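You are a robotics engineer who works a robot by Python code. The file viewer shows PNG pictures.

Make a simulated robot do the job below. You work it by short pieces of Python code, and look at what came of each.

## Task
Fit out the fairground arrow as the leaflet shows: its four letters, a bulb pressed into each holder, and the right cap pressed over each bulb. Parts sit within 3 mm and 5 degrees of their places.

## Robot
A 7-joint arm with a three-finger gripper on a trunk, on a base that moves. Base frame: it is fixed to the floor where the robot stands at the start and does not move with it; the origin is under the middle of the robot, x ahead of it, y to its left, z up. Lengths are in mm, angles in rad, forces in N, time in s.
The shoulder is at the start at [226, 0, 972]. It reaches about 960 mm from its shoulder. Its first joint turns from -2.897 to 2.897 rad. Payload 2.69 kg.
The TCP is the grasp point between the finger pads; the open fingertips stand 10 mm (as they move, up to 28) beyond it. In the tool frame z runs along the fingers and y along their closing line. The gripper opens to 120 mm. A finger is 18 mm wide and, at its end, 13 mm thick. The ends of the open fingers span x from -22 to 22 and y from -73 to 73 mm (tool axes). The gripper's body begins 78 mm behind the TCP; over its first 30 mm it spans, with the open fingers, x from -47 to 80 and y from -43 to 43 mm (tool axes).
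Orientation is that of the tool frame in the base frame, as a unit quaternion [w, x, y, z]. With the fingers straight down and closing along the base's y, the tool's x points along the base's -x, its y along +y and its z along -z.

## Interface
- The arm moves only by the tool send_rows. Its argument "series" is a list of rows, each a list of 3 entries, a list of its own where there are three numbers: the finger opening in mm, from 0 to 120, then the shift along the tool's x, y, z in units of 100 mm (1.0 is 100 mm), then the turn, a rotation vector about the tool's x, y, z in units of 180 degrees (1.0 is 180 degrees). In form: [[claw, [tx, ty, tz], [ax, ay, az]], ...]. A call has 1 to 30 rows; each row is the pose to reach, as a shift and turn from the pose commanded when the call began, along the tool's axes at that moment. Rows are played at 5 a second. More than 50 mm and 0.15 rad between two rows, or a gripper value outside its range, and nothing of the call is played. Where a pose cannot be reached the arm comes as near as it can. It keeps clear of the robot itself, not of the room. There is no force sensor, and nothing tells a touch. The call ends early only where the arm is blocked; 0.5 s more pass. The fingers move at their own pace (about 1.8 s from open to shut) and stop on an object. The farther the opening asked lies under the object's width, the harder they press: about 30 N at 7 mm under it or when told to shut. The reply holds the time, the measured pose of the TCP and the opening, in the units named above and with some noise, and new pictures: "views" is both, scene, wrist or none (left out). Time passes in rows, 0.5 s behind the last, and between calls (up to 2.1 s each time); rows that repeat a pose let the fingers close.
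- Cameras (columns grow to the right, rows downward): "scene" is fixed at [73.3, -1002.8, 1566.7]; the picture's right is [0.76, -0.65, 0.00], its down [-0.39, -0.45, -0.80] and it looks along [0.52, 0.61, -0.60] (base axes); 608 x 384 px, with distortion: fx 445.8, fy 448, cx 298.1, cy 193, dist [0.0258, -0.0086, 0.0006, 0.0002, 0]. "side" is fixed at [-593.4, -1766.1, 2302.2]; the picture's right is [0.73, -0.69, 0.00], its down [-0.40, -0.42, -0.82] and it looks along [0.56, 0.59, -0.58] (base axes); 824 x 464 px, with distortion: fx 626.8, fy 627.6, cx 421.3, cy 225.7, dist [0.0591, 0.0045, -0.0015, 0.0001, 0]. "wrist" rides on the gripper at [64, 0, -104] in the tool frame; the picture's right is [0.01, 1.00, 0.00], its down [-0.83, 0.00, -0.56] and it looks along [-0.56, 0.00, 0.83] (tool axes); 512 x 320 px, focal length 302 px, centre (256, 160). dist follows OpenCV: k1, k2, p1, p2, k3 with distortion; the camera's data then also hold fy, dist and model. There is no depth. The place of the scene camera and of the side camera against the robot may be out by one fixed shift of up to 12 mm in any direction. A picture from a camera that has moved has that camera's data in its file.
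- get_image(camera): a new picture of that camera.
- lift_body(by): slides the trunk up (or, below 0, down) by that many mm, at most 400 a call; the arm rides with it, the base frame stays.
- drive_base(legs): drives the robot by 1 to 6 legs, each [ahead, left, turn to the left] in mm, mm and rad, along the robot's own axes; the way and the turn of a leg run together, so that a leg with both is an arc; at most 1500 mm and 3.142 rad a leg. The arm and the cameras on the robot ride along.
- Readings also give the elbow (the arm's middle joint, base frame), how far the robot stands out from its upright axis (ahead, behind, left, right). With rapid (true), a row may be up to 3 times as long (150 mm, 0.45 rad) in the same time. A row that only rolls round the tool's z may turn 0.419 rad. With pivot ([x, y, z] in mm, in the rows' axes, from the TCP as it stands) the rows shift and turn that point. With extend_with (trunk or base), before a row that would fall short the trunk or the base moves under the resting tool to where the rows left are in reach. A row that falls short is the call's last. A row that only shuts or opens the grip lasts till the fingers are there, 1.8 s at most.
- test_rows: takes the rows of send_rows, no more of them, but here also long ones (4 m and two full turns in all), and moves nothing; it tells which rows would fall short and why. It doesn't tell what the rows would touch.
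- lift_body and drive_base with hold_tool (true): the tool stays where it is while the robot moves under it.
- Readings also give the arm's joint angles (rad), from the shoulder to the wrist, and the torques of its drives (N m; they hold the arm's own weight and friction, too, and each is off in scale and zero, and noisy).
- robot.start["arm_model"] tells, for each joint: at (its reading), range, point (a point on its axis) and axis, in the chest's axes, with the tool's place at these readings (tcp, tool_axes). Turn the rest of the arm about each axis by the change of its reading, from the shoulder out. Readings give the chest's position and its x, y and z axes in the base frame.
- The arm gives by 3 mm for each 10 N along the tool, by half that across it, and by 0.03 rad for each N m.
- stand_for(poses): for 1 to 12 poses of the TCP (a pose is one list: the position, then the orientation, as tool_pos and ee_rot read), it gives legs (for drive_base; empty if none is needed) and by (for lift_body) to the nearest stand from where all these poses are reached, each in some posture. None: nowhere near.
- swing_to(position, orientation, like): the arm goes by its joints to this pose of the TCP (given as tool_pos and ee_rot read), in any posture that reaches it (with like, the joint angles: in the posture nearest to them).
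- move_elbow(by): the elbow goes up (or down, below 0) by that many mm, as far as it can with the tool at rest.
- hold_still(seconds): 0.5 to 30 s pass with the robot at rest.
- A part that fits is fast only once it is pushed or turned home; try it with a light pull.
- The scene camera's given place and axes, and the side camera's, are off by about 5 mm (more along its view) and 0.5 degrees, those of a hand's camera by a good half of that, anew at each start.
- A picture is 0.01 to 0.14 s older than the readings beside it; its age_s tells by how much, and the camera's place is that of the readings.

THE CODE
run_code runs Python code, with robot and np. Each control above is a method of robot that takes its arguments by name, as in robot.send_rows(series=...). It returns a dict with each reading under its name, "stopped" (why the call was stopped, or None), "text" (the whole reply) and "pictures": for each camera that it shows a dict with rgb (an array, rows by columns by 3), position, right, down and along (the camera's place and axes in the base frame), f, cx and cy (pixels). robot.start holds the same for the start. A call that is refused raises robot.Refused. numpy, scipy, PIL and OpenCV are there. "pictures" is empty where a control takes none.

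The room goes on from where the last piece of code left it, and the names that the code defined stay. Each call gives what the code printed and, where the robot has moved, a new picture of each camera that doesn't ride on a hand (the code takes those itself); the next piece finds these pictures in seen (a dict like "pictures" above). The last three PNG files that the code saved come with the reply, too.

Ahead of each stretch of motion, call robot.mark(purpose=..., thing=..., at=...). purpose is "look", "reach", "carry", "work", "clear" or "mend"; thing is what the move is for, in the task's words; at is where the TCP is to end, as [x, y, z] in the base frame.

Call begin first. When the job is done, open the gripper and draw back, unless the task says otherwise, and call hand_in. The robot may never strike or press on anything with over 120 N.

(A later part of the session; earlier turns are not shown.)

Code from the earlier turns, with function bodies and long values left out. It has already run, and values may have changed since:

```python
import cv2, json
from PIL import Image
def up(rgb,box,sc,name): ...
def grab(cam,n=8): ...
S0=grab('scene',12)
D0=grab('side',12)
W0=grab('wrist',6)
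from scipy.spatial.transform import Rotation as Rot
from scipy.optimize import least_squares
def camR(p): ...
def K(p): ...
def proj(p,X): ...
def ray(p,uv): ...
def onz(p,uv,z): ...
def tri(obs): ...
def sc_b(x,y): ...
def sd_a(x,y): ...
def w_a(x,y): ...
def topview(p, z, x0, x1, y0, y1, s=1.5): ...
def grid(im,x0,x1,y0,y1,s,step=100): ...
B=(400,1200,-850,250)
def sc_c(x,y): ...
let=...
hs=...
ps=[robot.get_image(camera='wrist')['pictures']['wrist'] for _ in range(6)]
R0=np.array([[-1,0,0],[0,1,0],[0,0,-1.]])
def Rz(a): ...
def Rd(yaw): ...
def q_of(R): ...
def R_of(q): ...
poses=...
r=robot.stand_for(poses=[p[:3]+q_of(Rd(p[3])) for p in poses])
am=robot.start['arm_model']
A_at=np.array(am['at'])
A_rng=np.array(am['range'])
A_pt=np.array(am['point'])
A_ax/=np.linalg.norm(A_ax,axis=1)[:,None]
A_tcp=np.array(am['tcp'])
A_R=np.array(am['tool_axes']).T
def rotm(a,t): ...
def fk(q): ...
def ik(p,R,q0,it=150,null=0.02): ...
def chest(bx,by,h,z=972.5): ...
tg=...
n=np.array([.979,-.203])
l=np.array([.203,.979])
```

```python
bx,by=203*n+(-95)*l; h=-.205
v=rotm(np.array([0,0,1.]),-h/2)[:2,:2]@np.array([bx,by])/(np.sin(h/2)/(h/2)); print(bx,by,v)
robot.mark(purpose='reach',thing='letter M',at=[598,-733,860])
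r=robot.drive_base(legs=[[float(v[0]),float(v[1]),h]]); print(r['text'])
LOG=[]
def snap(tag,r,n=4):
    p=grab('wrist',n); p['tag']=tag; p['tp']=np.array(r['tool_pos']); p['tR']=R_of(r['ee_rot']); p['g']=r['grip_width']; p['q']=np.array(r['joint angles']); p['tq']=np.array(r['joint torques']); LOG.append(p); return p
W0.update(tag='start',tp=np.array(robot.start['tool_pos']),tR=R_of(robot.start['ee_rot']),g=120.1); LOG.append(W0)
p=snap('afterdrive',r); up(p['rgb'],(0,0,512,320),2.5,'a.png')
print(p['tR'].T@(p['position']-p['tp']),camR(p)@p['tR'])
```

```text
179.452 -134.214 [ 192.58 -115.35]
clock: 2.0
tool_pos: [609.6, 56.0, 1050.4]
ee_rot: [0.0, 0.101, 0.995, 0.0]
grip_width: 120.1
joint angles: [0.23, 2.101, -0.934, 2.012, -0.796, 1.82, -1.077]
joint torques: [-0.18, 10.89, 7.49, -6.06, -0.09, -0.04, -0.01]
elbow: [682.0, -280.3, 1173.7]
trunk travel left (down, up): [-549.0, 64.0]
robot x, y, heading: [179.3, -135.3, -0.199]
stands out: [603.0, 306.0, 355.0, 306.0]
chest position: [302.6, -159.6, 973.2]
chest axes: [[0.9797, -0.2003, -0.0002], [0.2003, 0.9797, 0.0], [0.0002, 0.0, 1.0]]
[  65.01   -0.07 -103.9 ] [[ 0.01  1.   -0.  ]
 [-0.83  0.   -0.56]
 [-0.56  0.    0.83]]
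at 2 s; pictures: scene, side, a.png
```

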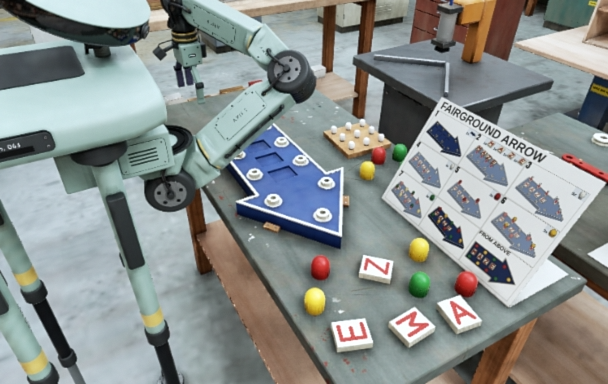

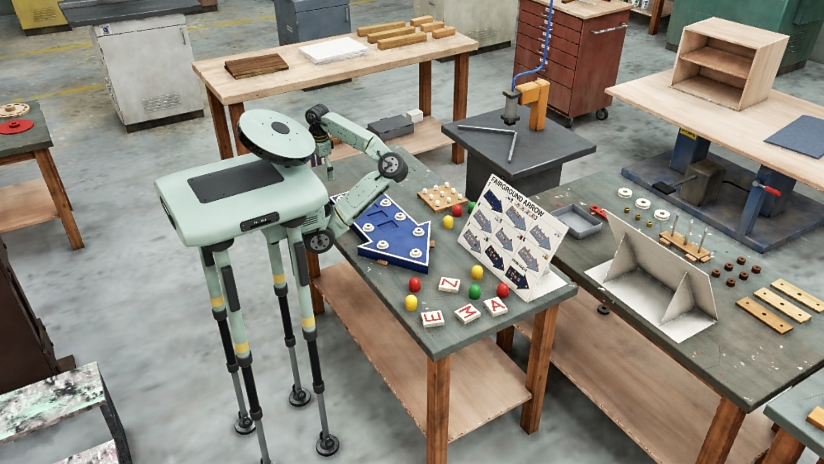

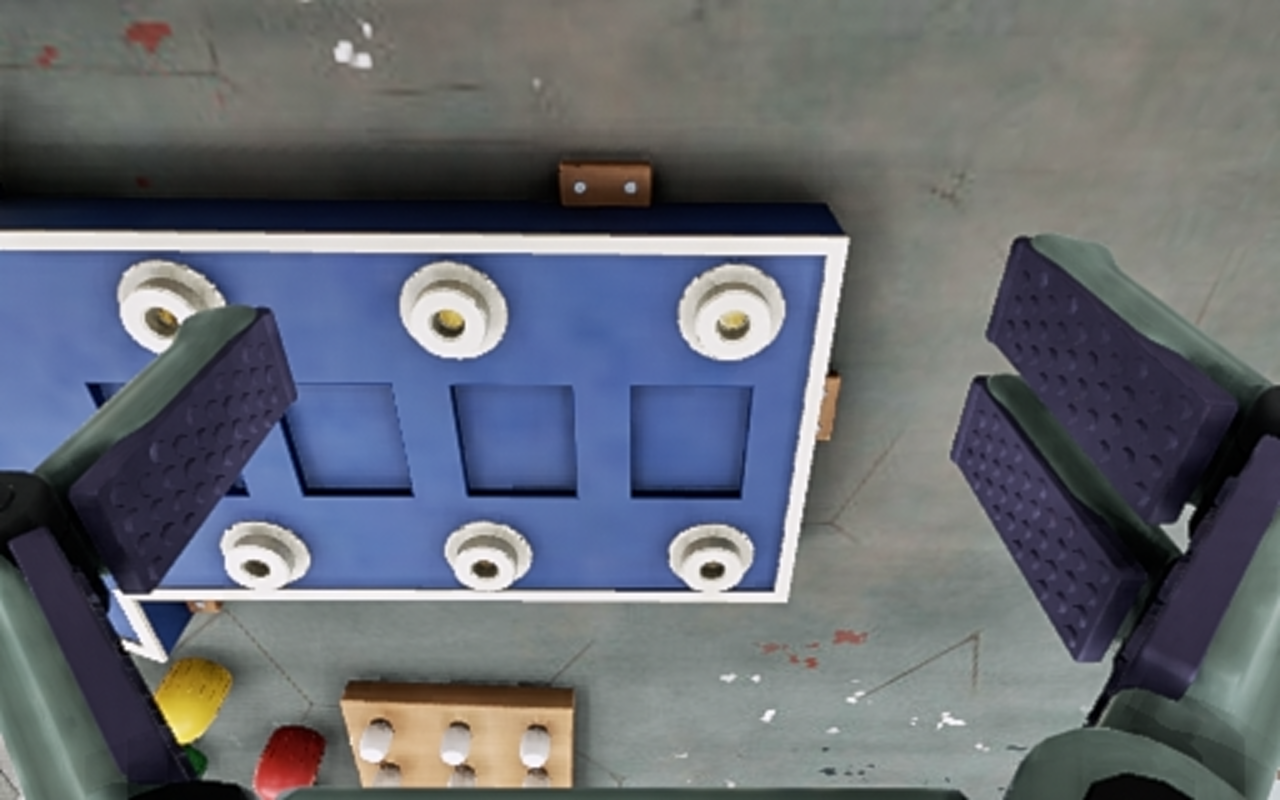

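```python
from scipy.spatial.transform import Slerp
# camera mount as reported
MR=camR(W0)@W0['tR']
def tool_from_cam(p):
    R=camR(p).T@MR; return p['position']-R@MP,R
MP=np.array([64.5,0,-104.2])
CMD={'p':np.array([609.3,55.9,1050.6]),'R':Rd(-11.5),'g':120.}
def plan(wps,acc=500.,wacc=2.0):
    """wps: dicts p,R,g,v (speed on the way to it),r (corner radius at it)"""
    P=[CMD['p']]+[np.array(w['p'],float) for w in wps]; Rs=[CMD['R']]; G=[CMD['g']]
    for w in wps: Rs.append(w.get('R',Rs[-1])); G.append(w.get('g',G[-1]))
    m=len(wps); L=[np.linalg.norm(P[i+1]-P[i]) for i in range(m)]
    rad=[0]+[min(wps[i].get('r',0),L[i]*(.95 if i==0 else .5),L[i+1]*(.95 if i==m-2 else .5)) for i in range(m-1)]+[0]
    pts=[];us=[];vs=[]
    for i in range(m):
        d=(P[i+1]-P[i])/max(L[i],1e-9); a=rad[i]/max(L[i],1e-9); b=1-rad[i+1]/max(L[i],1e-9)
        for u in np.linspace(a,b,80): pts.append(P[i]+(P[i+1]-P[i])*u); us.append(i+u); vs.append(wps[i].get('v',230))
        if i<m-1 and rad[i+1]>0:
            d2=(P[i+2]-P[i+1])/L[i+1]; A=P[i+1]-d*rad[i+1]; C=P[i+1]+d2*rad[i+1]; u1=i+1+rad[i+1]/L[i+1]
            for t in np.linspace(0,1,40)[1:-1]:
                pts.append((1-t)**2*A+2*t*(1-t)*P[i+1]+t*t*C); us.append((1-t)**2*(i+b)+2*t*(1-t)*(i+1)+t*t*u1); vs.append(wps[i].get('v',230)*(1-t)+wps[i+1].get('v',230)*t)
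    pts=np.array(pts);us=np.clip(np.array(us),0,m);vs=np.array(vs,float)
    sl=Slerp(np.arange(m+1),Rot.from_matrix(np.array(Rs))); rr=sl(us)
    ds=np.linalg.norm(np.diff(pts,axis=0),axis=1); da=(rr[:-1].inv()*rr[1:]).magnitude()
    dd=np.maximum(np.maximum(ds,da*230/.71),1e-6)
    v=vs.copy(); v[0]=v[-1]=15
    for i in range(1,len(v)): v[i]=min(v[i],np.sqrt(v[i-1]**2+2*acc*dd[i-1]))
    for i in range(len(v)-2,-1,-1): v[i]=min(v[i],np.sqrt(v[i+1]**2+2*acc*dd[i]))
    T=np.r_[0,np.cumsum(dd/((v[1:]+v[:-1])/2))]; N=max(1,int(np.ceil(T[-1]/.2)))
    out=[]
    for t in np.linspace(0,T[-1],N+1)[1:]:
        u=float(np.clip(np.interp(t,T,us),0,m)); out.append((np.array([np.interp(t,T,pts[:,k]) for k in range(3)]),sl(u).as_matrix(),float(np.interp(u,np.arange(m+1),G))))
    return out
def rows_of(seq):
    return [[round(float(g),2),(CMD['R'].T@(p-CMD['p'])/100).round(5).tolist(),(Rot.from_matrix(CMD['R'].T@R).as_rotvec()/np.pi).round(6).tolist()] for p,R,g in seq]
LAST={}
def play(seq,quiet=False):
    nch=int(np.ceil(len(seq)/30)); k=int(np.ceil(len(seq)/nch))
    for i in range(0,len(seq),k):
        ch=seq[i:i+k]; r=robot.send_rows(series=rows_of(ch)); LAST['r']=r
        if r['stopped']: print('STOPPED',r['text']); raise RuntimeError('stopped')
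        CMD.update(p=ch[-1][0].copy(),R=ch[-1][1].copy(),g=ch[-1][2])
    e=np.array(r['tool_pos'])-CMD['p']; er=np.degrees(Rot.from_matrix(R_of(r['ee_rot'])@CMD['R'].T).as_rotvec())
    if not quiet: print('t',r['clock'],'rows',len(seq),'pos',r['tool_pos'],'err',e,er,'g',r['grip_width'],'q',np.array(r['joint angles']),'tq',np.array(r['joint torques']),'elb',r['elbow'],'cz',r['chest position'][2])
    return r
def test(seq):
    k=int(np.ceil(len(seq)/30)); s=seq[::-1][::k][::-1]
    print(len(seq),robot.test_rows(series=rows_of(s))['text'])
def W(p,yaw=None,**k):
    d=dict(p=np.array(p,float),**k)
    if yaw is not None: d['R']=Rd(yaw)
    return d
seq=plan([W([680,-100,1030],r=80),W([670,-330,1010],-11.5)])
test(seq+[(np.array([640,-480,990.]),Rd(-10),100),(np.array([600,-620,950.]),Rd(-9),100),(np.array([598,-733,920.]),Rd(-9),80),(np.array([598,-733,860.]),Rd(-9),80)])
```

```text
15 would fall short: row 13, 14, 15 (row 13: joint 6, 7 at its end (1 is at the shoulder); short by 58.0 mm and 0.017 rad; another posture of the arm reaches the last pose; with extend_with the robot looks for a place from which the rows are in reach)
at 2 s; pictures: scene, side
```

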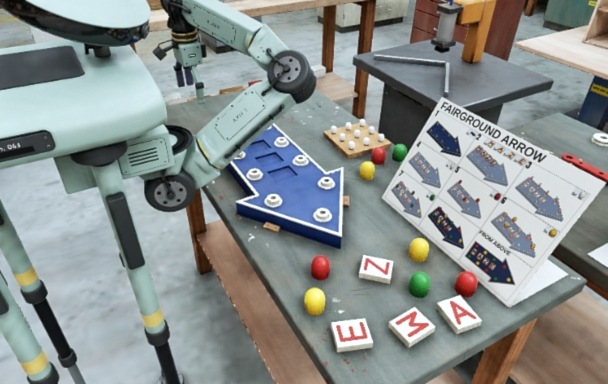

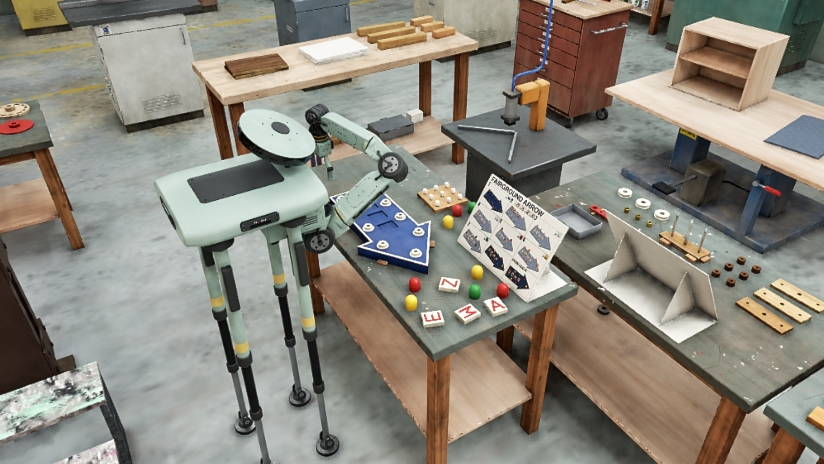

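```python
seq=plan([W([700,-210,1000],-75)])
rest=[(np.array([670,-350,990.]),Rd(-105),100),(np.array([640,-480,980.]),Rd(-135),100),(np.array([615,-620,950.]),Rd(-165),100),(np.array([598,-733,920.]),Rd(-189),80),(np.array([598,-733,850.]),Rd(-189),80)]
t=robot.test_rows(series=rows_of(seq+rest)); print(t)
if 'short' not in t['text'] or 'none' in t['text'].lower():
    r=play(seq); p=snap('way1',r); up(p['rgb'],(0,0,512,320),2.5,'a.png'); print(tool_from_cam(p)[0],p['age_s'])
```

```text
{'stopped': None, 'text': 'every row is in reach', 'every row is in reach': '', 'pictures': {}}
t 4.5 rows 10 pos [701.8, -210.4, 998.5] err [ 1.8 -0.4 -1.5] [ 0.11 -0.23 -0.05] g 120.1 q [ 1.1   1.89 -0.92  2.17 -0.92  1.87 -0.75] tq [-0.11 12.92  8.01 -5.09 -0.18  0.07 -0.1 ] elb [515.4, -492.9, 1106.3] cz 973.7
[ 700.05 -211.21  998.26] 0.034
at 4 s; pictures: scene, side, a.png
```

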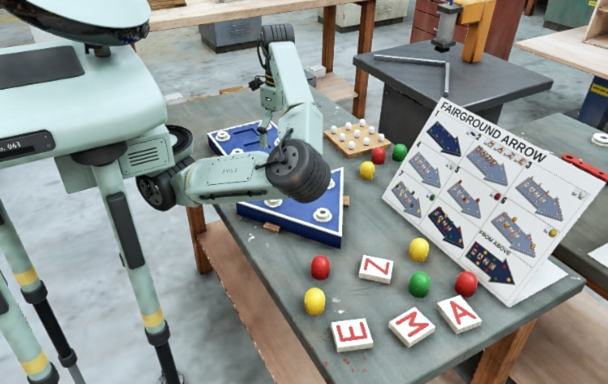

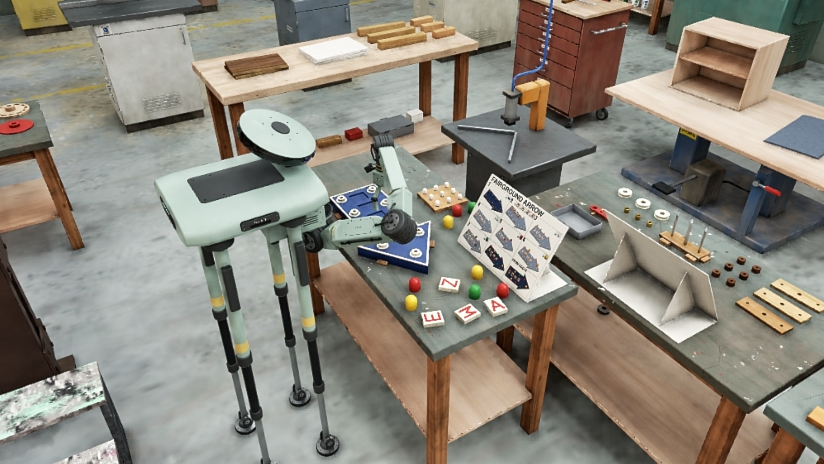

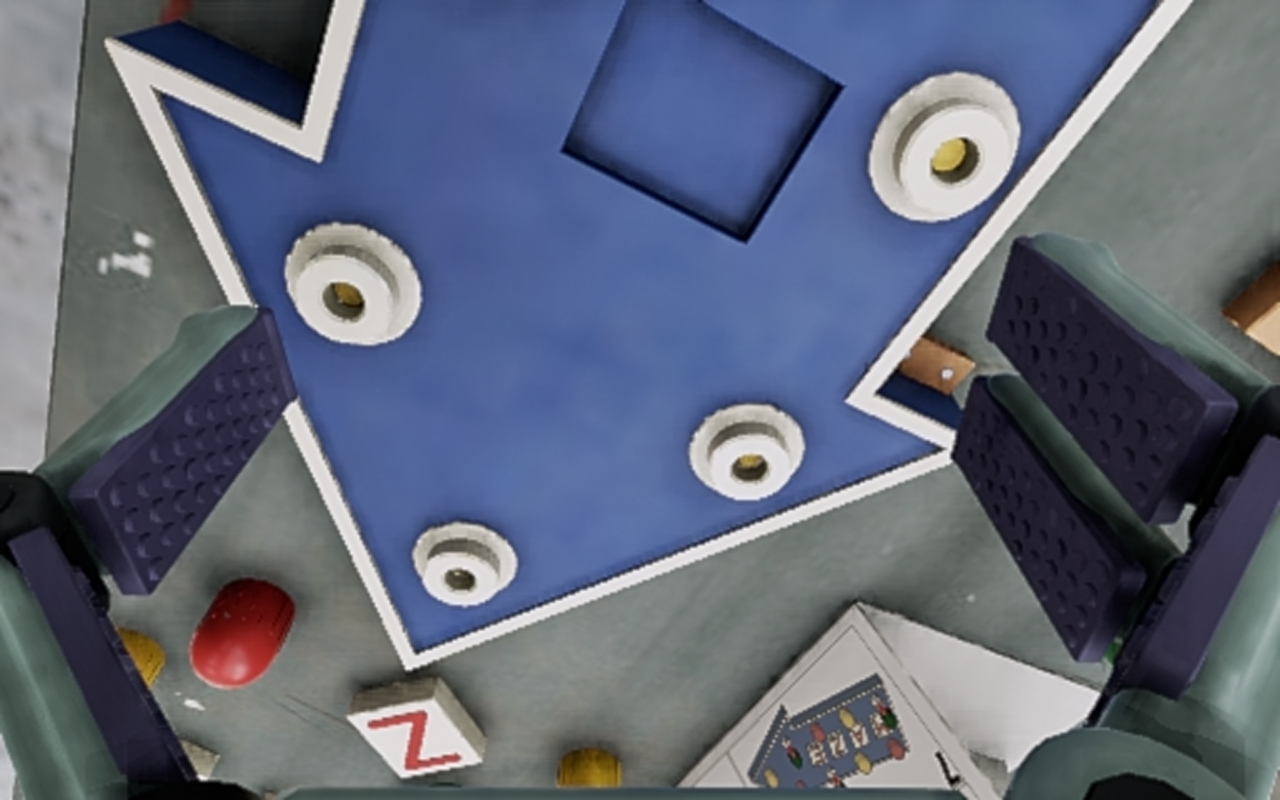

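```python
seq=plan([W([620,-600,965],-168,g=90,r=100),W([598,-733,915],-189,g=76)])
test(seq)
r=play(seq); p=snap('hovM',r); up(p['rgb'],(0,0,512,320),2.5,'a.png'); print(tool_from_cam(p)[0],p['age_s'])
```

```text
18 every row is in reach
t 8.6 rows 18 pos [599.5, -732.2, 914.0] err [ 1.5  0.8 -1. ] [0.01 0.11 0.05] g 75.6 q [ 1.71  1.86 -1.46  1.31 -1.32  1.75 -0.41] tq [ 0.12 21.09 10.14 -2.53 -0.19 -0.09 -0.03] elb [319.5, -516.0, 1078.0] cz 972.9
[ 596.55 -732.21  913.4 ] 0.036
at 9 s; pictures: scene, side, a.png
```

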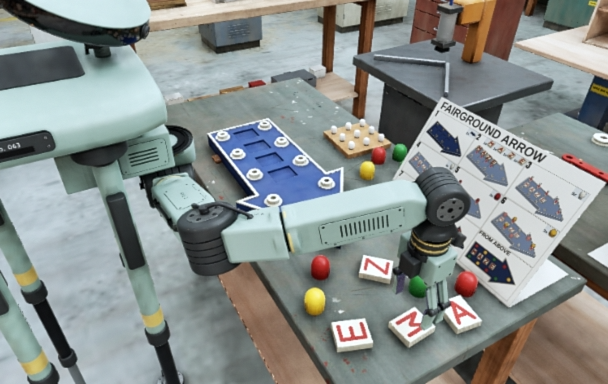

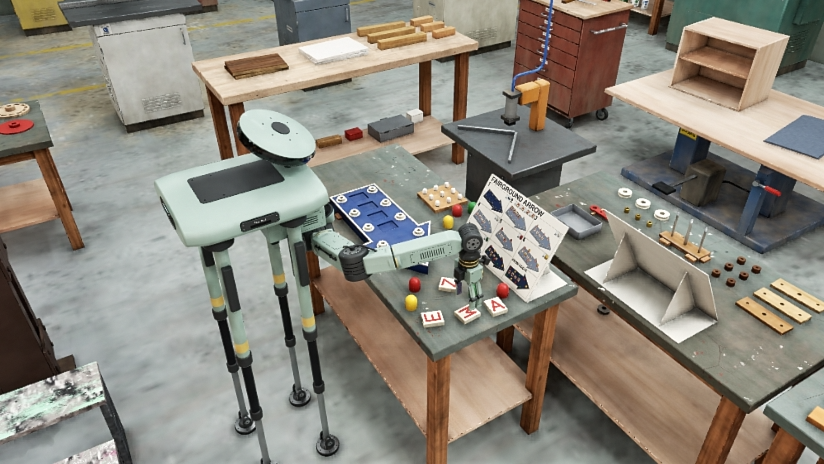

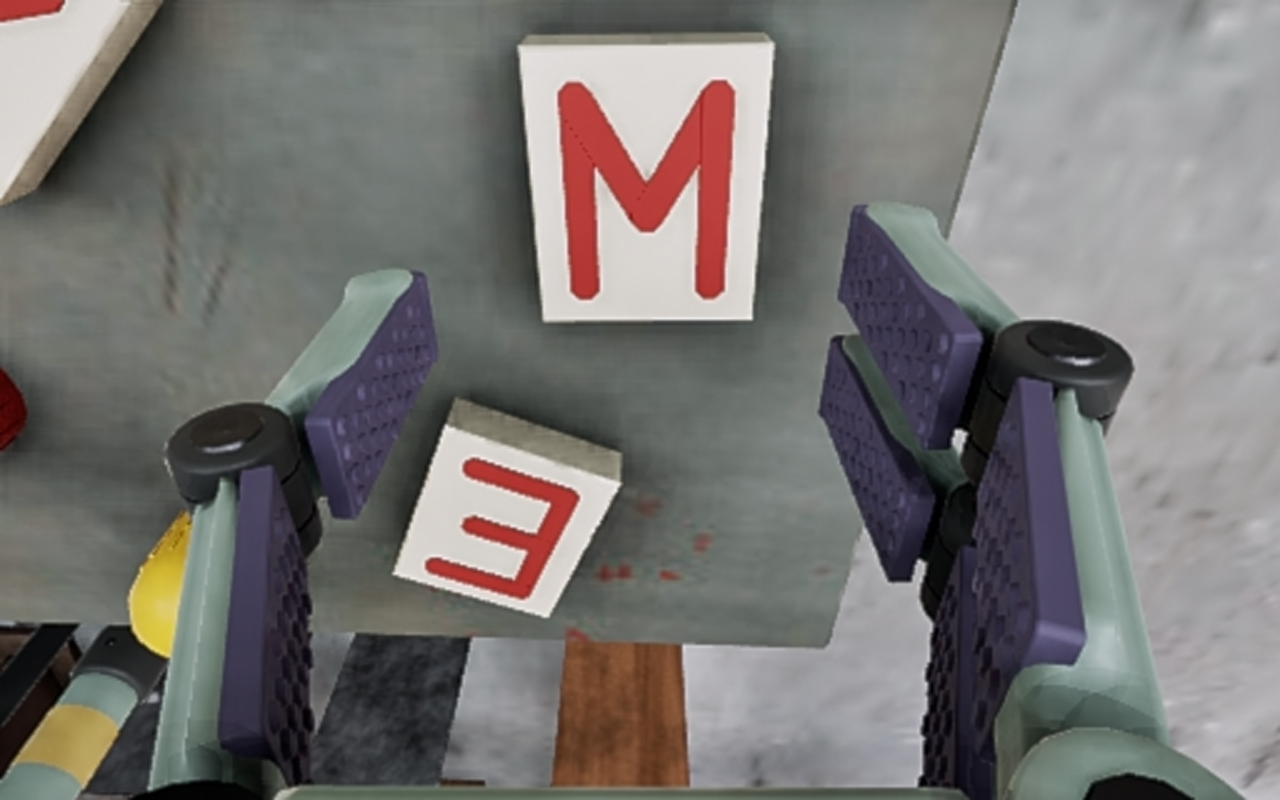

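```python
from scipy.ndimage import map_coordinates, gaussian_filter
def chan(p,w=(1/3,1/3,1/3),s=.5): 
    return gaussian_filter(p['rgb'].astype(float)@np.array(w,float),s)
def edges(im,pts,nrm,half=3.,sign=0,mind=3):
    ts=np.arange(-half,half+.01,.1); X=pts[:,None,:]+ts[None,:,None]*nrm[:,None,:]
    v=map_coordinates(im,[X[...,1],X[...,0]],order=3,mode='nearest'); g=np.gradient(v,axis=1)/.1
    g=np.abs(g) if sign==0 else g*sign
    k=g.argmax(1); ok=(k>0)&(k<len(ts)-1)&(g.max(1)>mind)&(pts[:,0]>1)&(pts[:,1]>1)&(pts[:,0]<im.shape[1]-2)&(pts[:,1]<im.shape[0]-2)
    return pts+ts[k][:,None]*nrm,ok
def fitline(im,a,b,sign=0,half=2.5,lo=.12,hi=.88):
    a=np.array(a,float);b=np.array(b,float)
    for it in range(2):
        d=(b-a)/np.linalg.norm(b-a); nn=np.array([-d[1],d[0]]); t=np.linspace(lo,hi,40); pts=a+t[:,None]*(b-a)
        e,ok=edges(im,pts,np.tile(nn,(40,1)),half if it==0 else 1.5,sign,1.5); o=(e-pts)@nn
        f=least_squares(lambda c:(c[0]+c[1]*t-o)[ok],[0,0],loss='soft_l1',f_scale=.2).x
        a,b=a+nn*f[0],b+nn*(f[0]+f[1])
    return a,b
def isect(l1,l2):
    h=lambda l:np.cross(np.r_[l[0],1],np.r_[l[1],1]); x=np.cross(h(l1),h(l2)); return x[:2]/x[2]
def fitpoly(im,pts,sign=0,half=2.5):
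    m=len(pts); sg=sign if hasattr(sign,'__len__') else [sign]*m
    L=[fitline(im,pts[i],pts[(i+1)%m],sg[i],half) for i in range(m)]
    return np.array([isect(L[i-1],L[i]) for i in range(m)])
def fitcirc(p,im,c,rad,sign,half=2.,arc=(0,360),fixr=False,n=60):
    c=np.array(c,float); th=np.radians(np.linspace(arc[0],arc[1],n,endpoint=False)); U=np.c_[np.cos(th),np.sin(th),0*th]
    for it in range(3):
        uv=proj(p,c+U*rad); T=proj(p,c+np.c_[np.cos(th+.01),np.sin(th+.01),0*th]*rad)-uv; nn=np.c_[T[:,1],-T[:,0]]; nn/=np.linalg.norm(nn,axis=1)[:,None]
        nn*=np.sign(np.sum(nn*(proj(p,c+U*(rad+.1))-uv),1))[:,None]
        e,ok=edges(im,uv,nn,half if it==0 else min(half,1.5),sign); E=onz(p,e[ok],c[2])[:,:2]
        f=least_squares(lambda x:np.linalg.norm(E-x[:2],axis=1)-(rad if fixr else x[2]),[c[0],c[1],rad],loss='soft_l1',f_scale=.15)
        c[:2]=f.x[:2]; rad=rad if fixr else f.x[2]
    return c,rad,np.median(abs(f.fun)),ok.mean()
u25=lambda x,y:np.array([(x+.5)/2.5-.5,(y+.5)/2.5-.5])
V={p['tag']:p for p in LOG}; V['scene']=S0; V['side']=D0
OBS=[]
def addhole(view,name,uv,z=878,arc=(0,360),rad=6.5):
    p=V[view]; c,rad,res,fr=fitcirc(p,chan(p,(0,0,1)),onz(p,uv,z)[0],rad,1,2.,arc); print(view,name,c,round(rad,2),round(res,2),round(fr,2)); OBS.append((view,name,proj(p,c)[0],.15))
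for nm,uv in {'N1':(733,324),'N2':(449,323),'F1':(713,569),'F2':(485,568),'F3':(256,568)}.items(): addhole('afterdrive',nm,u25(*uv))
addhole('start','N1',w_a(615,442))
for nm,uv in {'N4':(343,302),'F3':(955,161),'F4':(749,467),'T':(460,579)}.items(): addhole('way1',nm,u25(*uv))
for nm,uv in hs.items(): addhole('scene',nm,sc_b(*uv)); OBS[-1]=OBS[-1][:3]+(.25,)
up(V['afterdrive']['rgb'],(150,80,350,250),7,'a.png'); up(V['way1']['rgb'],(210,0,420,110),7,'b.png'); up(V['hovM']['rgb'],(140,0,380,260),4,'c.png')
```

```text
afterdrive N1 [697.73  77.76 878.  ] 6.81 0.11 1.0
afterdrive N2 [673.93 -36.89 878.  ] 6.59 0.1 1.0
afterdrive F1 [837.55  48.72 878.  ] 6.34 0.14 1.0
afterdrive F2 [813.42 -66.07 878.  ] 6.46 0.16 1.0
afterdrive F3 [ 789.79 -181.04  878.  ] 6.18 0.15 1.0
start N1 [693.34  82.88 878.  ] 5.97 0.22 1.0
way1 N4 [ 619.11 -280.76  878.  ] 6.65 0.09 0.95
way1 F3 [ 790.3  -186.87  878.  ] 6.74 0.09 1.0
way1 F4 [ 771.38 -311.99  878.  ] 6.63 0.12 1.0
way1 T [ 673.5  -401.15  878.  ] 6.43 0.11 1.0
scene N1 [697.58  85.35 878.  ] 6.2 0.41 1.0
scene N2 [672.14 -32.19 878.  ] 5.71 0.04 1.0
scene N3 [ 648.02 -150.14  878.  ] 6.17 0.33 1.0
scene N4 [ 614.94 -276.39  878.  ] 6.03 0.05 1.0
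scene T [ 669.96 -401.1   878.  ] 6.02 0.3 1.0
scene F4 [ 770.47 -310.06  878.  ] 5.9 0.03 1.0
scene F3 [ 790.97 -180.49  878.  ] 5.89 0.05 1.0
scene F2 [816.2  -62.63 878.  ] 5.61 0.04 1.0
scene F1 [840.79  55.38 878.  ] 6.13 0.35 1.0
at 9 s; pictures: a.png, b.png, c.png
```

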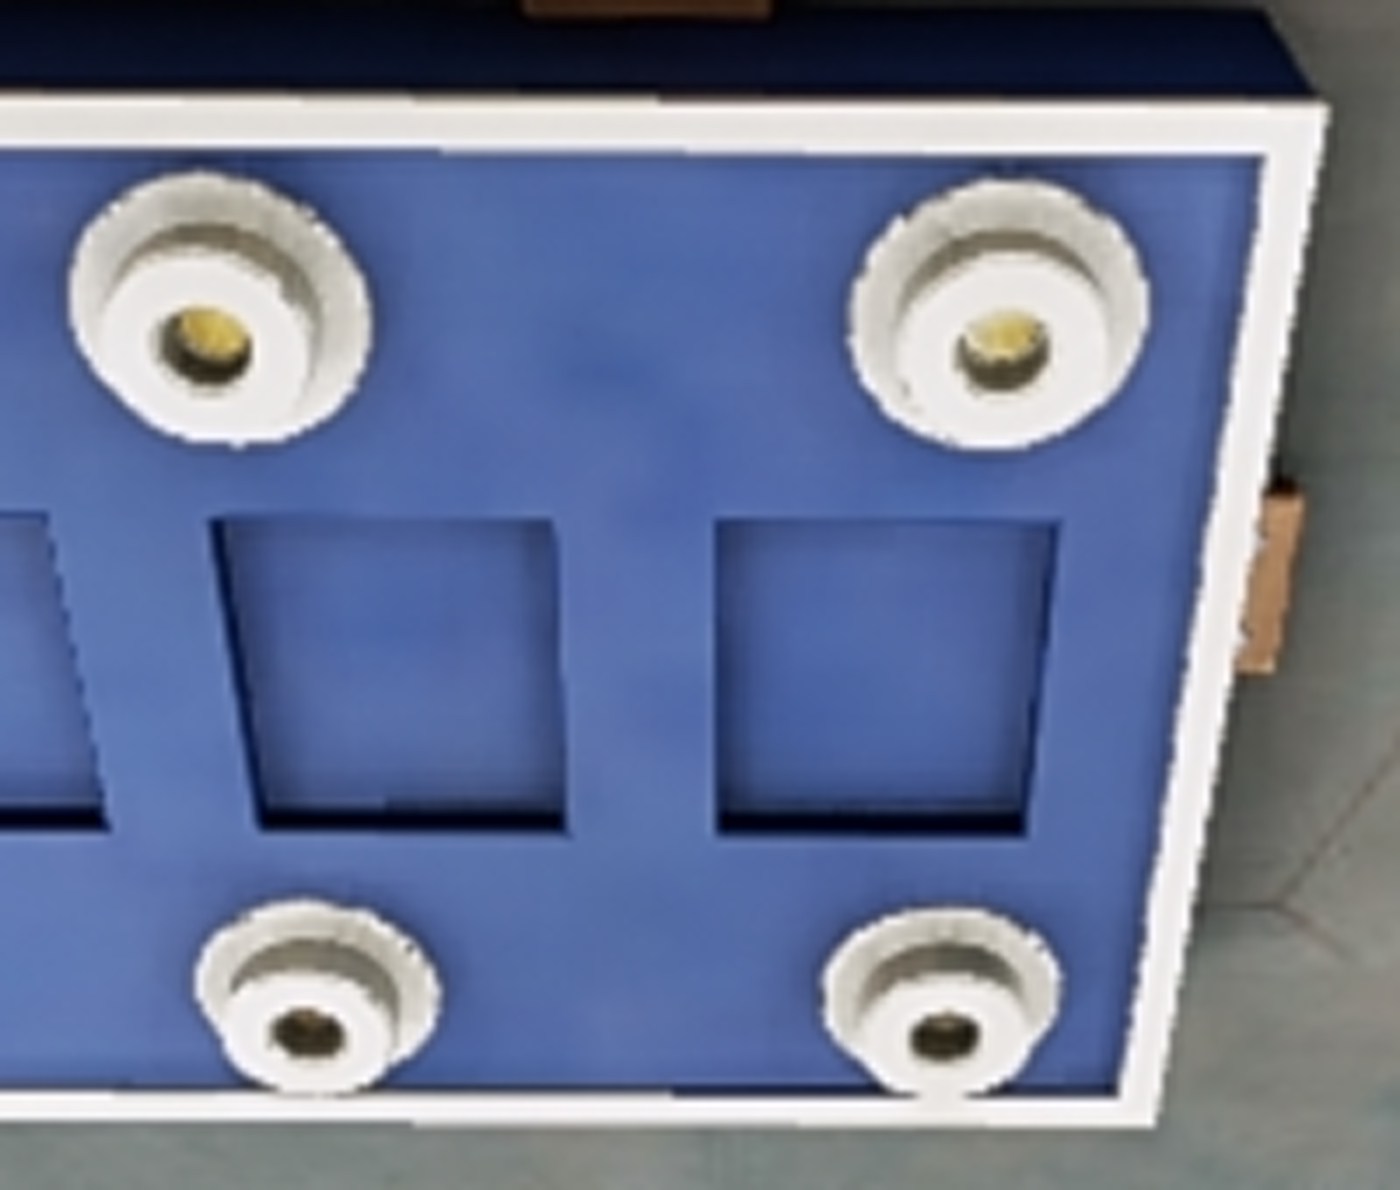

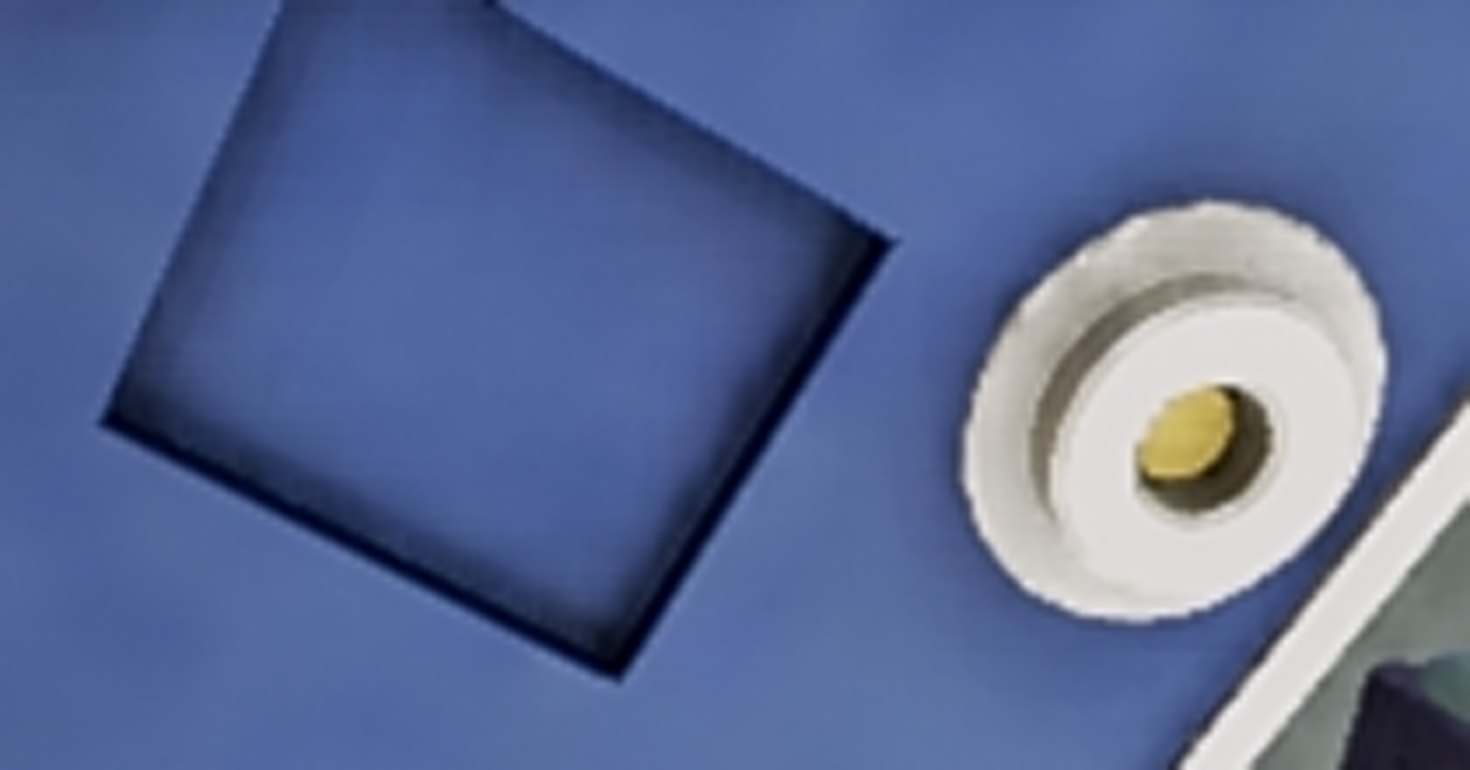

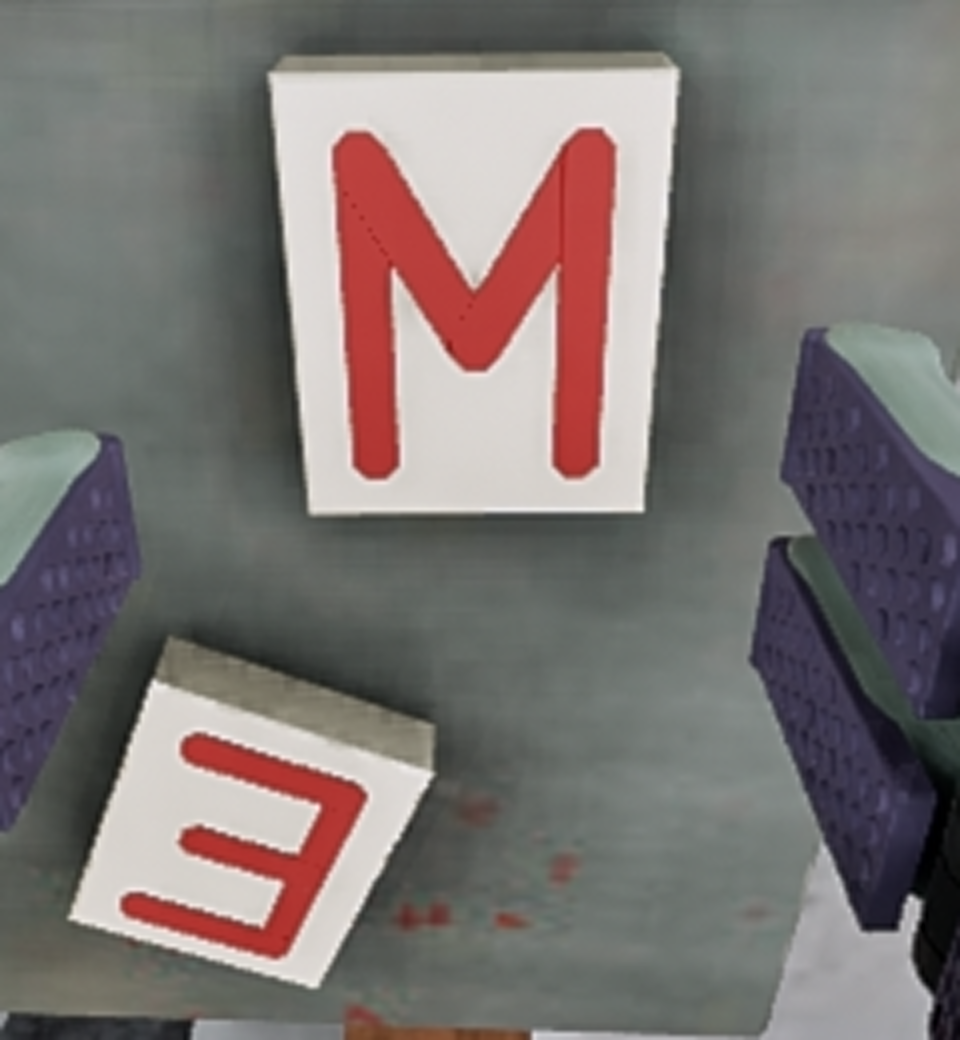

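```python
def cr(x0,y0,s): return lambda x,y:np.array([x0+(x+.5)/s-.5,y0+(y+.5)/s-.5])
def addpoly(view,name,pts,sign,sig=.2,w=(1/3,1/3,1/3),half=2.):
    # corners in order: letter's top-left, top-right, bottom-right, bottom-left
    p=V[view]; c=fitpoly(chan(p,w),np.array(pts),sign,half)
    print(view,name,'moved',np.abs(c-np.array(pts)).max().round(2))
    for i in range(4): OBS.append((view,f'{name}{i}',c[i],sig))
    return c
# seen from above, clockwise in the picture: normal (-dy,dx) points inward. bright tile: +1, dark pocket: -1
f=cr(150,80,7)
addpoly('afterdrive','P1_',[f(1027,836),f(716,835),f(716,519),f(1060,522)],-1,w=(0,0,1),half=1.2)
addpoly('afterdrive','P2_',[f(568,834),f(258,831),f(208,519),f(553,519)],-1,w=(0,0,1),half=1.2)
f=cr(210,0,7)
addpoly('way1','P4_',[f(897,240),f(620,684),f(98,423),f(330,-100)],-1,w=(0,0,1),half=2.)
f=cr(140,0,4)
addpoly('hovM','M_',[f(269,73),f(682,69),f(644,512),f(309,515)],1,w=(0,0,1))
addpoly('hovM','E_',[f(318,989),f(68,917),f(153,680),f(435,773)],1,w=(0,0,1))
addpoly('scene','M_',[sc_c(*q) for q in [(675,433),(779,534),(644,613),(541,512)]],1,.25,w=(0,0,1))
addpoly('scene','E_',[sc_c(*q) for q in [(255,511),(428,490),(467,612),(282,636)][3:]+[(255,511),(428,490),(467,612)]],1,.25,w=(0,0,1))
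addpoly('scene','Z_',[sc_c(*q) for q in [(569,204),(555,296),(393,265),(415,174)]],1,.25,w=(0,0,1))
addpoly('scene','A_',[sc_c(*q) for q in [(781,416),(902,373),(1011,504),(884,548)]],1,.25,w=(0,0,1))
addpoly('way1','Z_',[u25(*q) for q in [(484,762),(402,779),(346,715),(434,697)]],1,.3,w=(0,0,1))
up(V['way1']['rgb'],(370,85,470,200),9,'a.png'); up(V['way1']['rgb'],(60,110,140,190),9,'b.png'); up(V['hovM']['rgb'],(130,70,400,190),5,'c.png')
```

```text
afterdrive P1_ moved 0.64
afterdrive P2_ moved 1.1
way1 P4_ moved 0.6
hovM M_ moved 0.75
hovM E_ moved 0.49
scene M_ moved 0.84
scene E_ moved 0.8
scene Z_ moved 0.42
scene A_ moved 1.41
way1 Z_ moved 0.57
at 9 s; pictures: a.png, b.png, c.png
```

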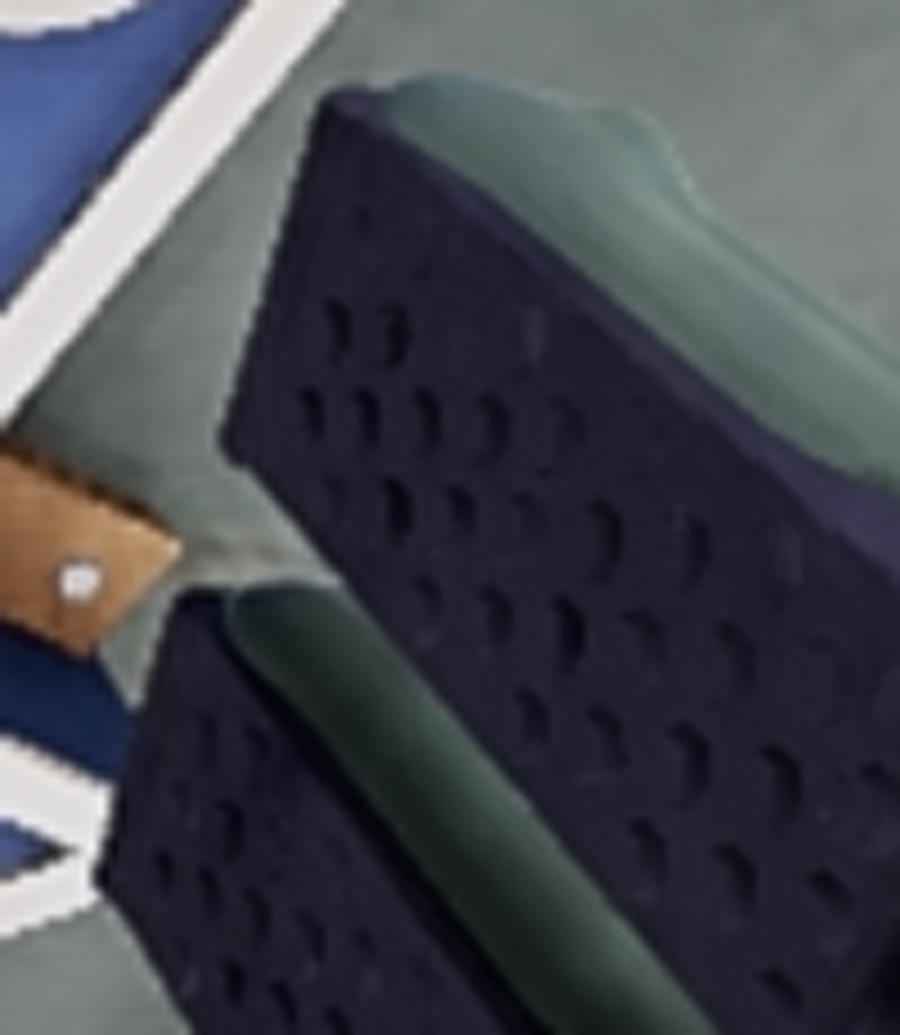

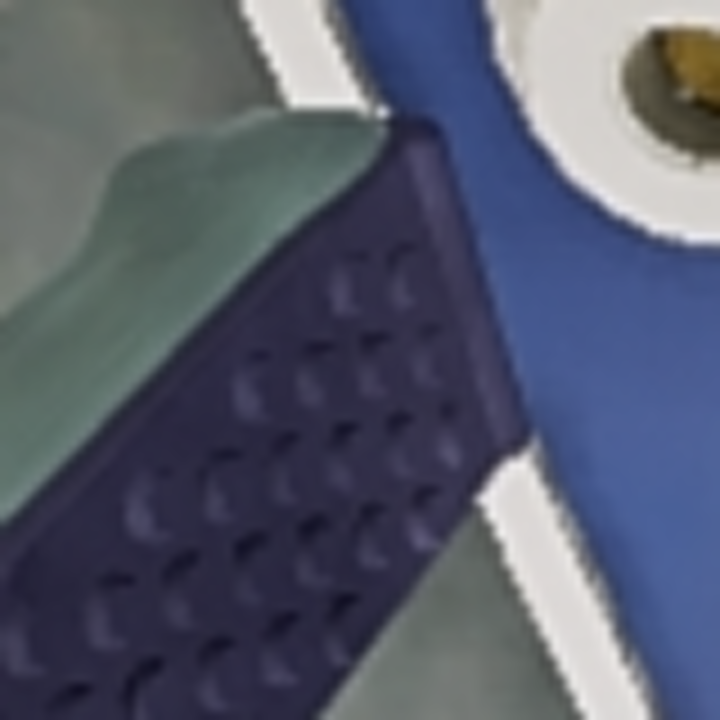

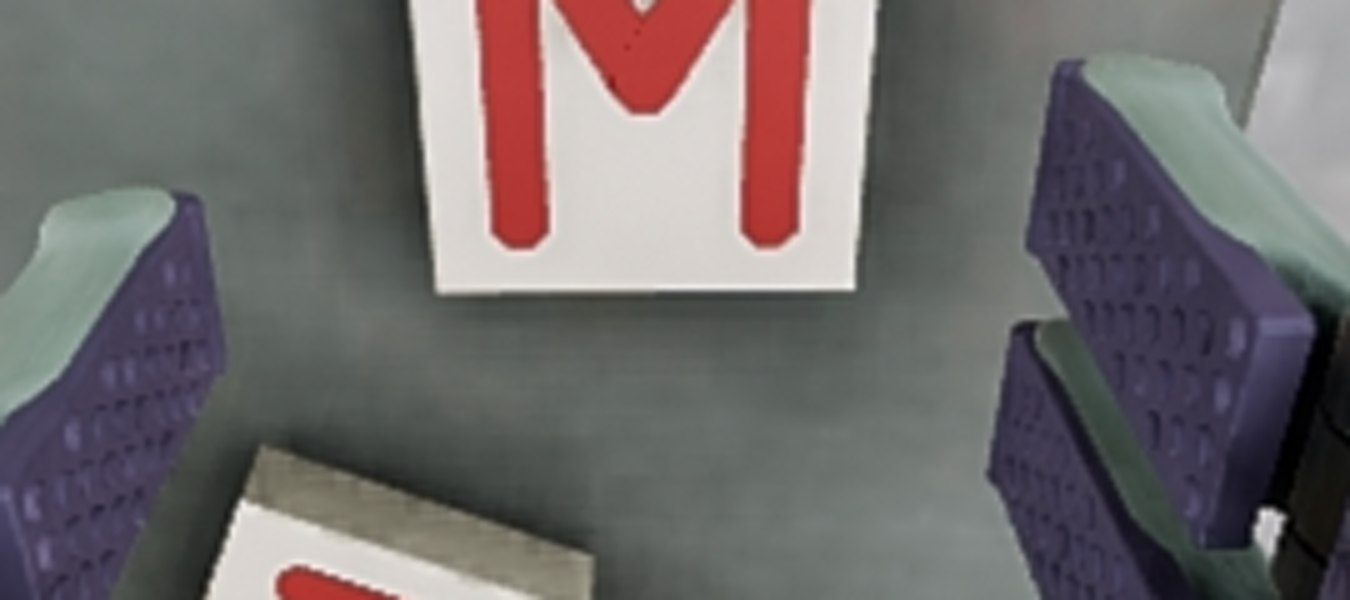

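```python
fa,fb,fc=cr(370,85,9),cr(60,110,9),cr(130,70,5)
FING=[(120.1,[(22,1,fa(325,88)),(4,1,fa(217,447)),(-4,1,fa(180,588)),(-22,1,fa(93,882)),(9,-1,fb(440,118)),(-9,-1,fb(532,445))]),
      (75.6,[(22,1,fc(1056,60)),(4,1,fc(1026,250)),(-4,1,fc(1013,324)),(-22,1,fc(987,476)),(9,-1,fc(200,193)),(-9,-1,fc(229,368))])]
MP=np.array([64.,0,-104.])
PAR=dict(mt=np.zeros(3),mr=np.zeros(3),zt=np.array([878.]),zf=np.array([863.]),ztile=np.array([843.]),tile=np.array([54.,68.]),pock=np.array([56.,70.]),pk=np.array([765.,45.,-11.7,82.]),tips=np.array([10.,23.]),pad=np.array([0.,0.]),fs=np.array([0.]))
for nm,uv in hs.items(): PAR['h'+nm]=onz(S0,sc_b(*uv),878)[0][:2]
PAR.update(tM=np.array([598,-733,-9.]),tA=np.array([694,-775,69.]),tZ=np.array([662,-586,-56.5]),tE=np.array([496,-669,147.5]))
def rect(cx,cy,yaw,w,h,z):
    R=Rz(yaw); return np.array([R@np.array([a*h/2,b*w/2,0])+[cx,cy,z] for a,b in [(1,1),(1,-1),(-1,-1),(-1,1)]])
def pocket(i,P=None):
    P=P or PAR; x,y,a,d=P['pk']; return np.array([x,y])+(Rz(a)@[0,-d*(i-1),0])[:2],a
def point(nm,P):
    if nm[:1]=='P': c,a=pocket(int(nm[1]),P); return rect(*c,a,*P['pock'],P['zf'][0])[int(nm[3])]
    if nm[1:2]=='_': return rect(*P['t'+nm[0]],*P['tile'],P['ztile'][0])[int(nm[2])]
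    if 'h'+nm in P: return np.r_[P['h'+nm],P['zt']]
    return P['x'+nm]
def mkcam(p,pos,R,f=1.):
    q=dict(p); q.update(position=pos,right=R[0],down=R[1],along=R[2],f=p['f']*f); return q
def toolcam(P=None):
    P=P or PAR; return mkcam(dict(f=302.5,cx=256.,cy=160.),MP+P['mt'],MR@Rot.from_rotvec(np.radians(P['mr'])).as_matrix().T,1+P['fs'][0]/100)
def cal(p,P=None,dv=None):
    P=P or PAR
    if 'dist' in p:
        d=P['v'+('scene' if p['f']<500 else 'side')]; return mkcam(p,p['position']+d[:3],camR(p)@Rot.from_rotvec(np.radians(d[3:])).as_matrix().T)
    tp,tR=tool_from_cam(p); d=P.get('v'+p.get('tag',''),np.zeros(6)) if dv is None else dv
    tp=tp+d[:3]; tR=Rot.from_rotvec(np.radians(d[3:])).as_matrix()@tR; c=toolcam(P)
    q=mkcam(p,tp+tR@c['position'],camR(c)@tR.T,1+P['fs'][0]/100); q['TP']=tp; q['TR']=tR; return q
PAR['vside']=np.zeros(6)
def BA(show=True,sp=.6,sr=.08):
    views=sorted({o[0] for o in OBS})
    for v in views: PAR.setdefault('v'+v,np.zeros(6))
    keys=list(PAR); sz=[len(PAR[k]) for k in keys]; ix=np.cumsum([0]+sz)
    un=lambda x:{k:x[ix[i]:ix[i+1]] for i,k in enumerate(keys)}
    byv={v:[o for o in OBS if o[0]==v] for v in views}
    def res(x,rep=False):
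        P=un(x); out=[]; pc={nm:point(nm,P) for nm in {o[1] for o in OBS}}
        for v in views:
            c=cal(V[v],P); e=proj(c,[pc[o[1]] for o in byv[v]])-np.array([o[2] for o in byv[v]]); out.append((e/np.array([o[3] for o in byv[v]])[:,None]).ravel())
            if rep: print(v,'rms',np.sqrt((e**2).mean()).round(2),'max',abs(e).max().round(2),P['v'+v])
        for k in keys:
            if k[0]=='v': out.append(P[k]/(np.r_[[9]*3,[.5]*3] if k in('vscene','vside') else np.r_[[2.5,2.5,.6],[sr,sr,.2]] if k=='vstart' else np.r_[[sp]*3,[sr]*3]))
        c=toolcam(P)
        for i,(g,L) in enumerate(FING):
            X=[[x0-P['pad'][1]*(1 if x0 in(22,-4,9) else -1),sd*(g/2+P['pad'][0]),P['tips'][i]] for x0,sd,uv in L]; e=proj(c,X)-np.array([q[2] for q in L]); out.append(e.ravel()/.5)
            if rep: print('fing',g,e.ravel())
        out+=[P['mt']/2.5,P['mr']/.35,[(P['tips'][0]-10)/.6,P['pad'][0]/.7,P['pad'][1]/1,P['fs'][0]/.3]]
        return np.concatenate(out)
    f=least_squares(res,np.concatenate([PAR[k] for k in keys]),loss='soft_l1',f_scale=2,x_scale='jac',max_nfev=40)
    PAR.update(un(f.x)); sd=un(np.sqrt(np.diag(np.linalg.pinv(f.jac.T@f.jac))))
    if show:
        res(f.x,True)
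        for k in keys:
            if k[0]!='v': print(k,PAR[k],'+-',sd[k])
BA()
```

```text
afterdrive rms 0.17 max 0.66 [ 0.25  0.03  0.04 -0.03 -0.03  0.04]
hovM rms 0.08 max 0.22 [-0.07 -0.15  0.27 -0.01 -0.01  0.01]
scene rms 0.11 max 0.26 [ 2.89  0.07 -7.73 -0.13 -0.04 -0.06]
start rms 0.01 max 0.01 [ 0.82 -0.27  0.07 -0.01 -0.01  0.01]
way1 rms 0.1 max 0.28 [-0.24  0.14 -0.36  0.03  0.01 -0.02]
fing 120.1 [ 0.05 -0.17  0.2   0.27 -0.28  0.23 -0.13 -0.04 -0.25 -0.16  0.18 -0.17]
fing 75.6 [ 0.13 -0.03 -0.13 -0.17  0.01 -0.16  0.09  0.41  0.16  0.32 -0.04 -0.36]
mt [2.41 0.54 0.03] +- [0.44 0.33 0.77]
mr [-0.07  0.06  0.08] +- [0.11 0.1  0.08]
zt [871.08] +- [0.96]
zf [857.01] +- [1.06]
ztile [834.85] +- [1.05]
tile [56.59 68.49] +- [0.21 0.24]
pock [57.59 69.4 ] +- [0.19 0.24]
pk [768.35  49.54 -11.88  83.98] +- [0.77 0.7  0.1  0.16]
tips [ 9.97 24.32] +- [0.58 0.66]
pad [ 0.28 -0.07] +- [0.22 0.08]
fs [0.19] +- [0.26]
hN1 [699.45  79.1 ] +- [0.68 0.66]
hN2 [674.93 -38.11] +- [0.58 0.53]
hN3 [ 650.45 -155.09] +- [1.09 1.29]
hN4 [ 617.17 -281.36] +- [0.5  0.55]
hT [ 672.77 -404.75] +- [0.49 0.69]
hF4 [ 773.36 -313.75] +- [0.55 0.61]
hF3 [ 793.16 -185.38] +- [0.6  0.58]
hF2 [817.56 -68.03] +- [0.77 0.62]
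hF1 [842.37  49.28] +- [0.94 0.75]
tM [ 601.29 -735.83   -8.35] +- [0.6  0.61 0.13]
tA [ 696.79 -777.85   70.26] +- [0.82 0.8  0.36]
tZ [ 664.37 -589.67  -56.87] +- [0.61 0.62 0.29]
tE [ 498.11 -672.14  147.88] +- [0.73 0.61 0.15]
at 9 s; pictures: none, as the robot has not moved
```

```python
def zedge(view,A,B,z0,z1,w=(1/3,1/3,1/3)):
    p=cal(V[view]); im=chan(p,w,.01); zs=np.arange(z0,z1,.5); t=np.linspace(.2,.8,30)[:,None]; out=[]
    for z in zs:
        X=A+(B-A)*t; X[:,2]=z; uv=proj(p,X); out.append(map_coordinates(im,[uv[:,1],uv[:,0]],order=3).mean())
    out=np.array(out); print(view,' '.join(f'{z:.0f}:{o:.0f}' for z,o in zip(zs[::2],out[::2])))
zedge('hovM',point('E_2',PAR),point('E_3',PAR),812,840,(1,0,0))
zedge('hovM',point('M_0',PAR),point('M_1',PAR),808,845,(1,0,0))
zedge('afterdrive',point('P1_0',PAR),point('P1_1',PAR),845,862,(0,0,1))
zedge('way1',point('P4_1',PAR),point('P4_2',PAR),845,862,(0,0,1))
zedge('way1',point('P4_0',PAR),point('P4_1',PAR),845,862,(0,0,1))
for p in LOG: 
    c=cal(p); print(p['tag'],c['TP'],p['tp']-c['TP'],np.degrees(Rot.from_matrix(c['TR']@R0.T).as_rotvec()))
print(CMD)
```

```text
hovM 812:59 813:56 814:52 815:48 816:45 817:41 818:37 819:53 820:93 821:118 822:119 823:118 824:120 825:122 826:124 827:126 828:128 829:131 830:133 831:134 832:135 833:132 834:141 835:182 836:214 837:219 838:218 839:217
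hovM 808:70 809:70 810:70 811:70 812:69 813:68 814:68 815:69 816:72 817:78 818:86 819:97 820:108 821:119 822:128 823:133 824:136 825:136 826:135 827:134 828:133 829:133 830:132 831:132 832:135 833:142 834:156 835:176 836:196 837:212 838:221 839:223 840:222 841:222 842:222 843:222 844:223
afterdrive 845:126 846:115 847:102 848:96 849:90 850:72 851:45 852:27 853:20 854:21 855:32 856:56 857:91 858:131 859:161 860:169 861:165
way1 845:85 846:84 847:80 848:74 849:65 850:54 851:45 852:40 853:40 854:47 855:62 856:83 857:108 858:132 859:152 860:163 861:166
way1 845:67 846:67 847:66 848:63 849:55 850:44 851:35 852:29 853:28 854:34 855:48 856:70 857:99 858:129 859:153 860:166 861:169
start [ 384.12  272.5  1051.07] [-0.32  0.1  -0.67] [-0.01 -0.01 -0.11]
afterdrive [ 608.89   55.97 1050.39] [0.71 0.03 0.01] [ -0.05  -0.08 -11.69]
way1 [ 699.68 -210.59  998.1 ] [2.12 0.19 0.4 ] [  0.02  -0.05 -75.15]
hovM [ 596.98 -732.44  913.86] [2.52 0.24 0.14] [  0.22  -0.24 170.86]
{'p': array([ 598., -733.,  915.]), 'R': array([[ 0.99, -0.16,  0.  ],
       [-0.16, -0.99, -0.  ],
       [ 0.  ,  0.  , -1.  ]]), 'g': 76.0}
at 9 s; pictures: none, as the robot has not moved
```

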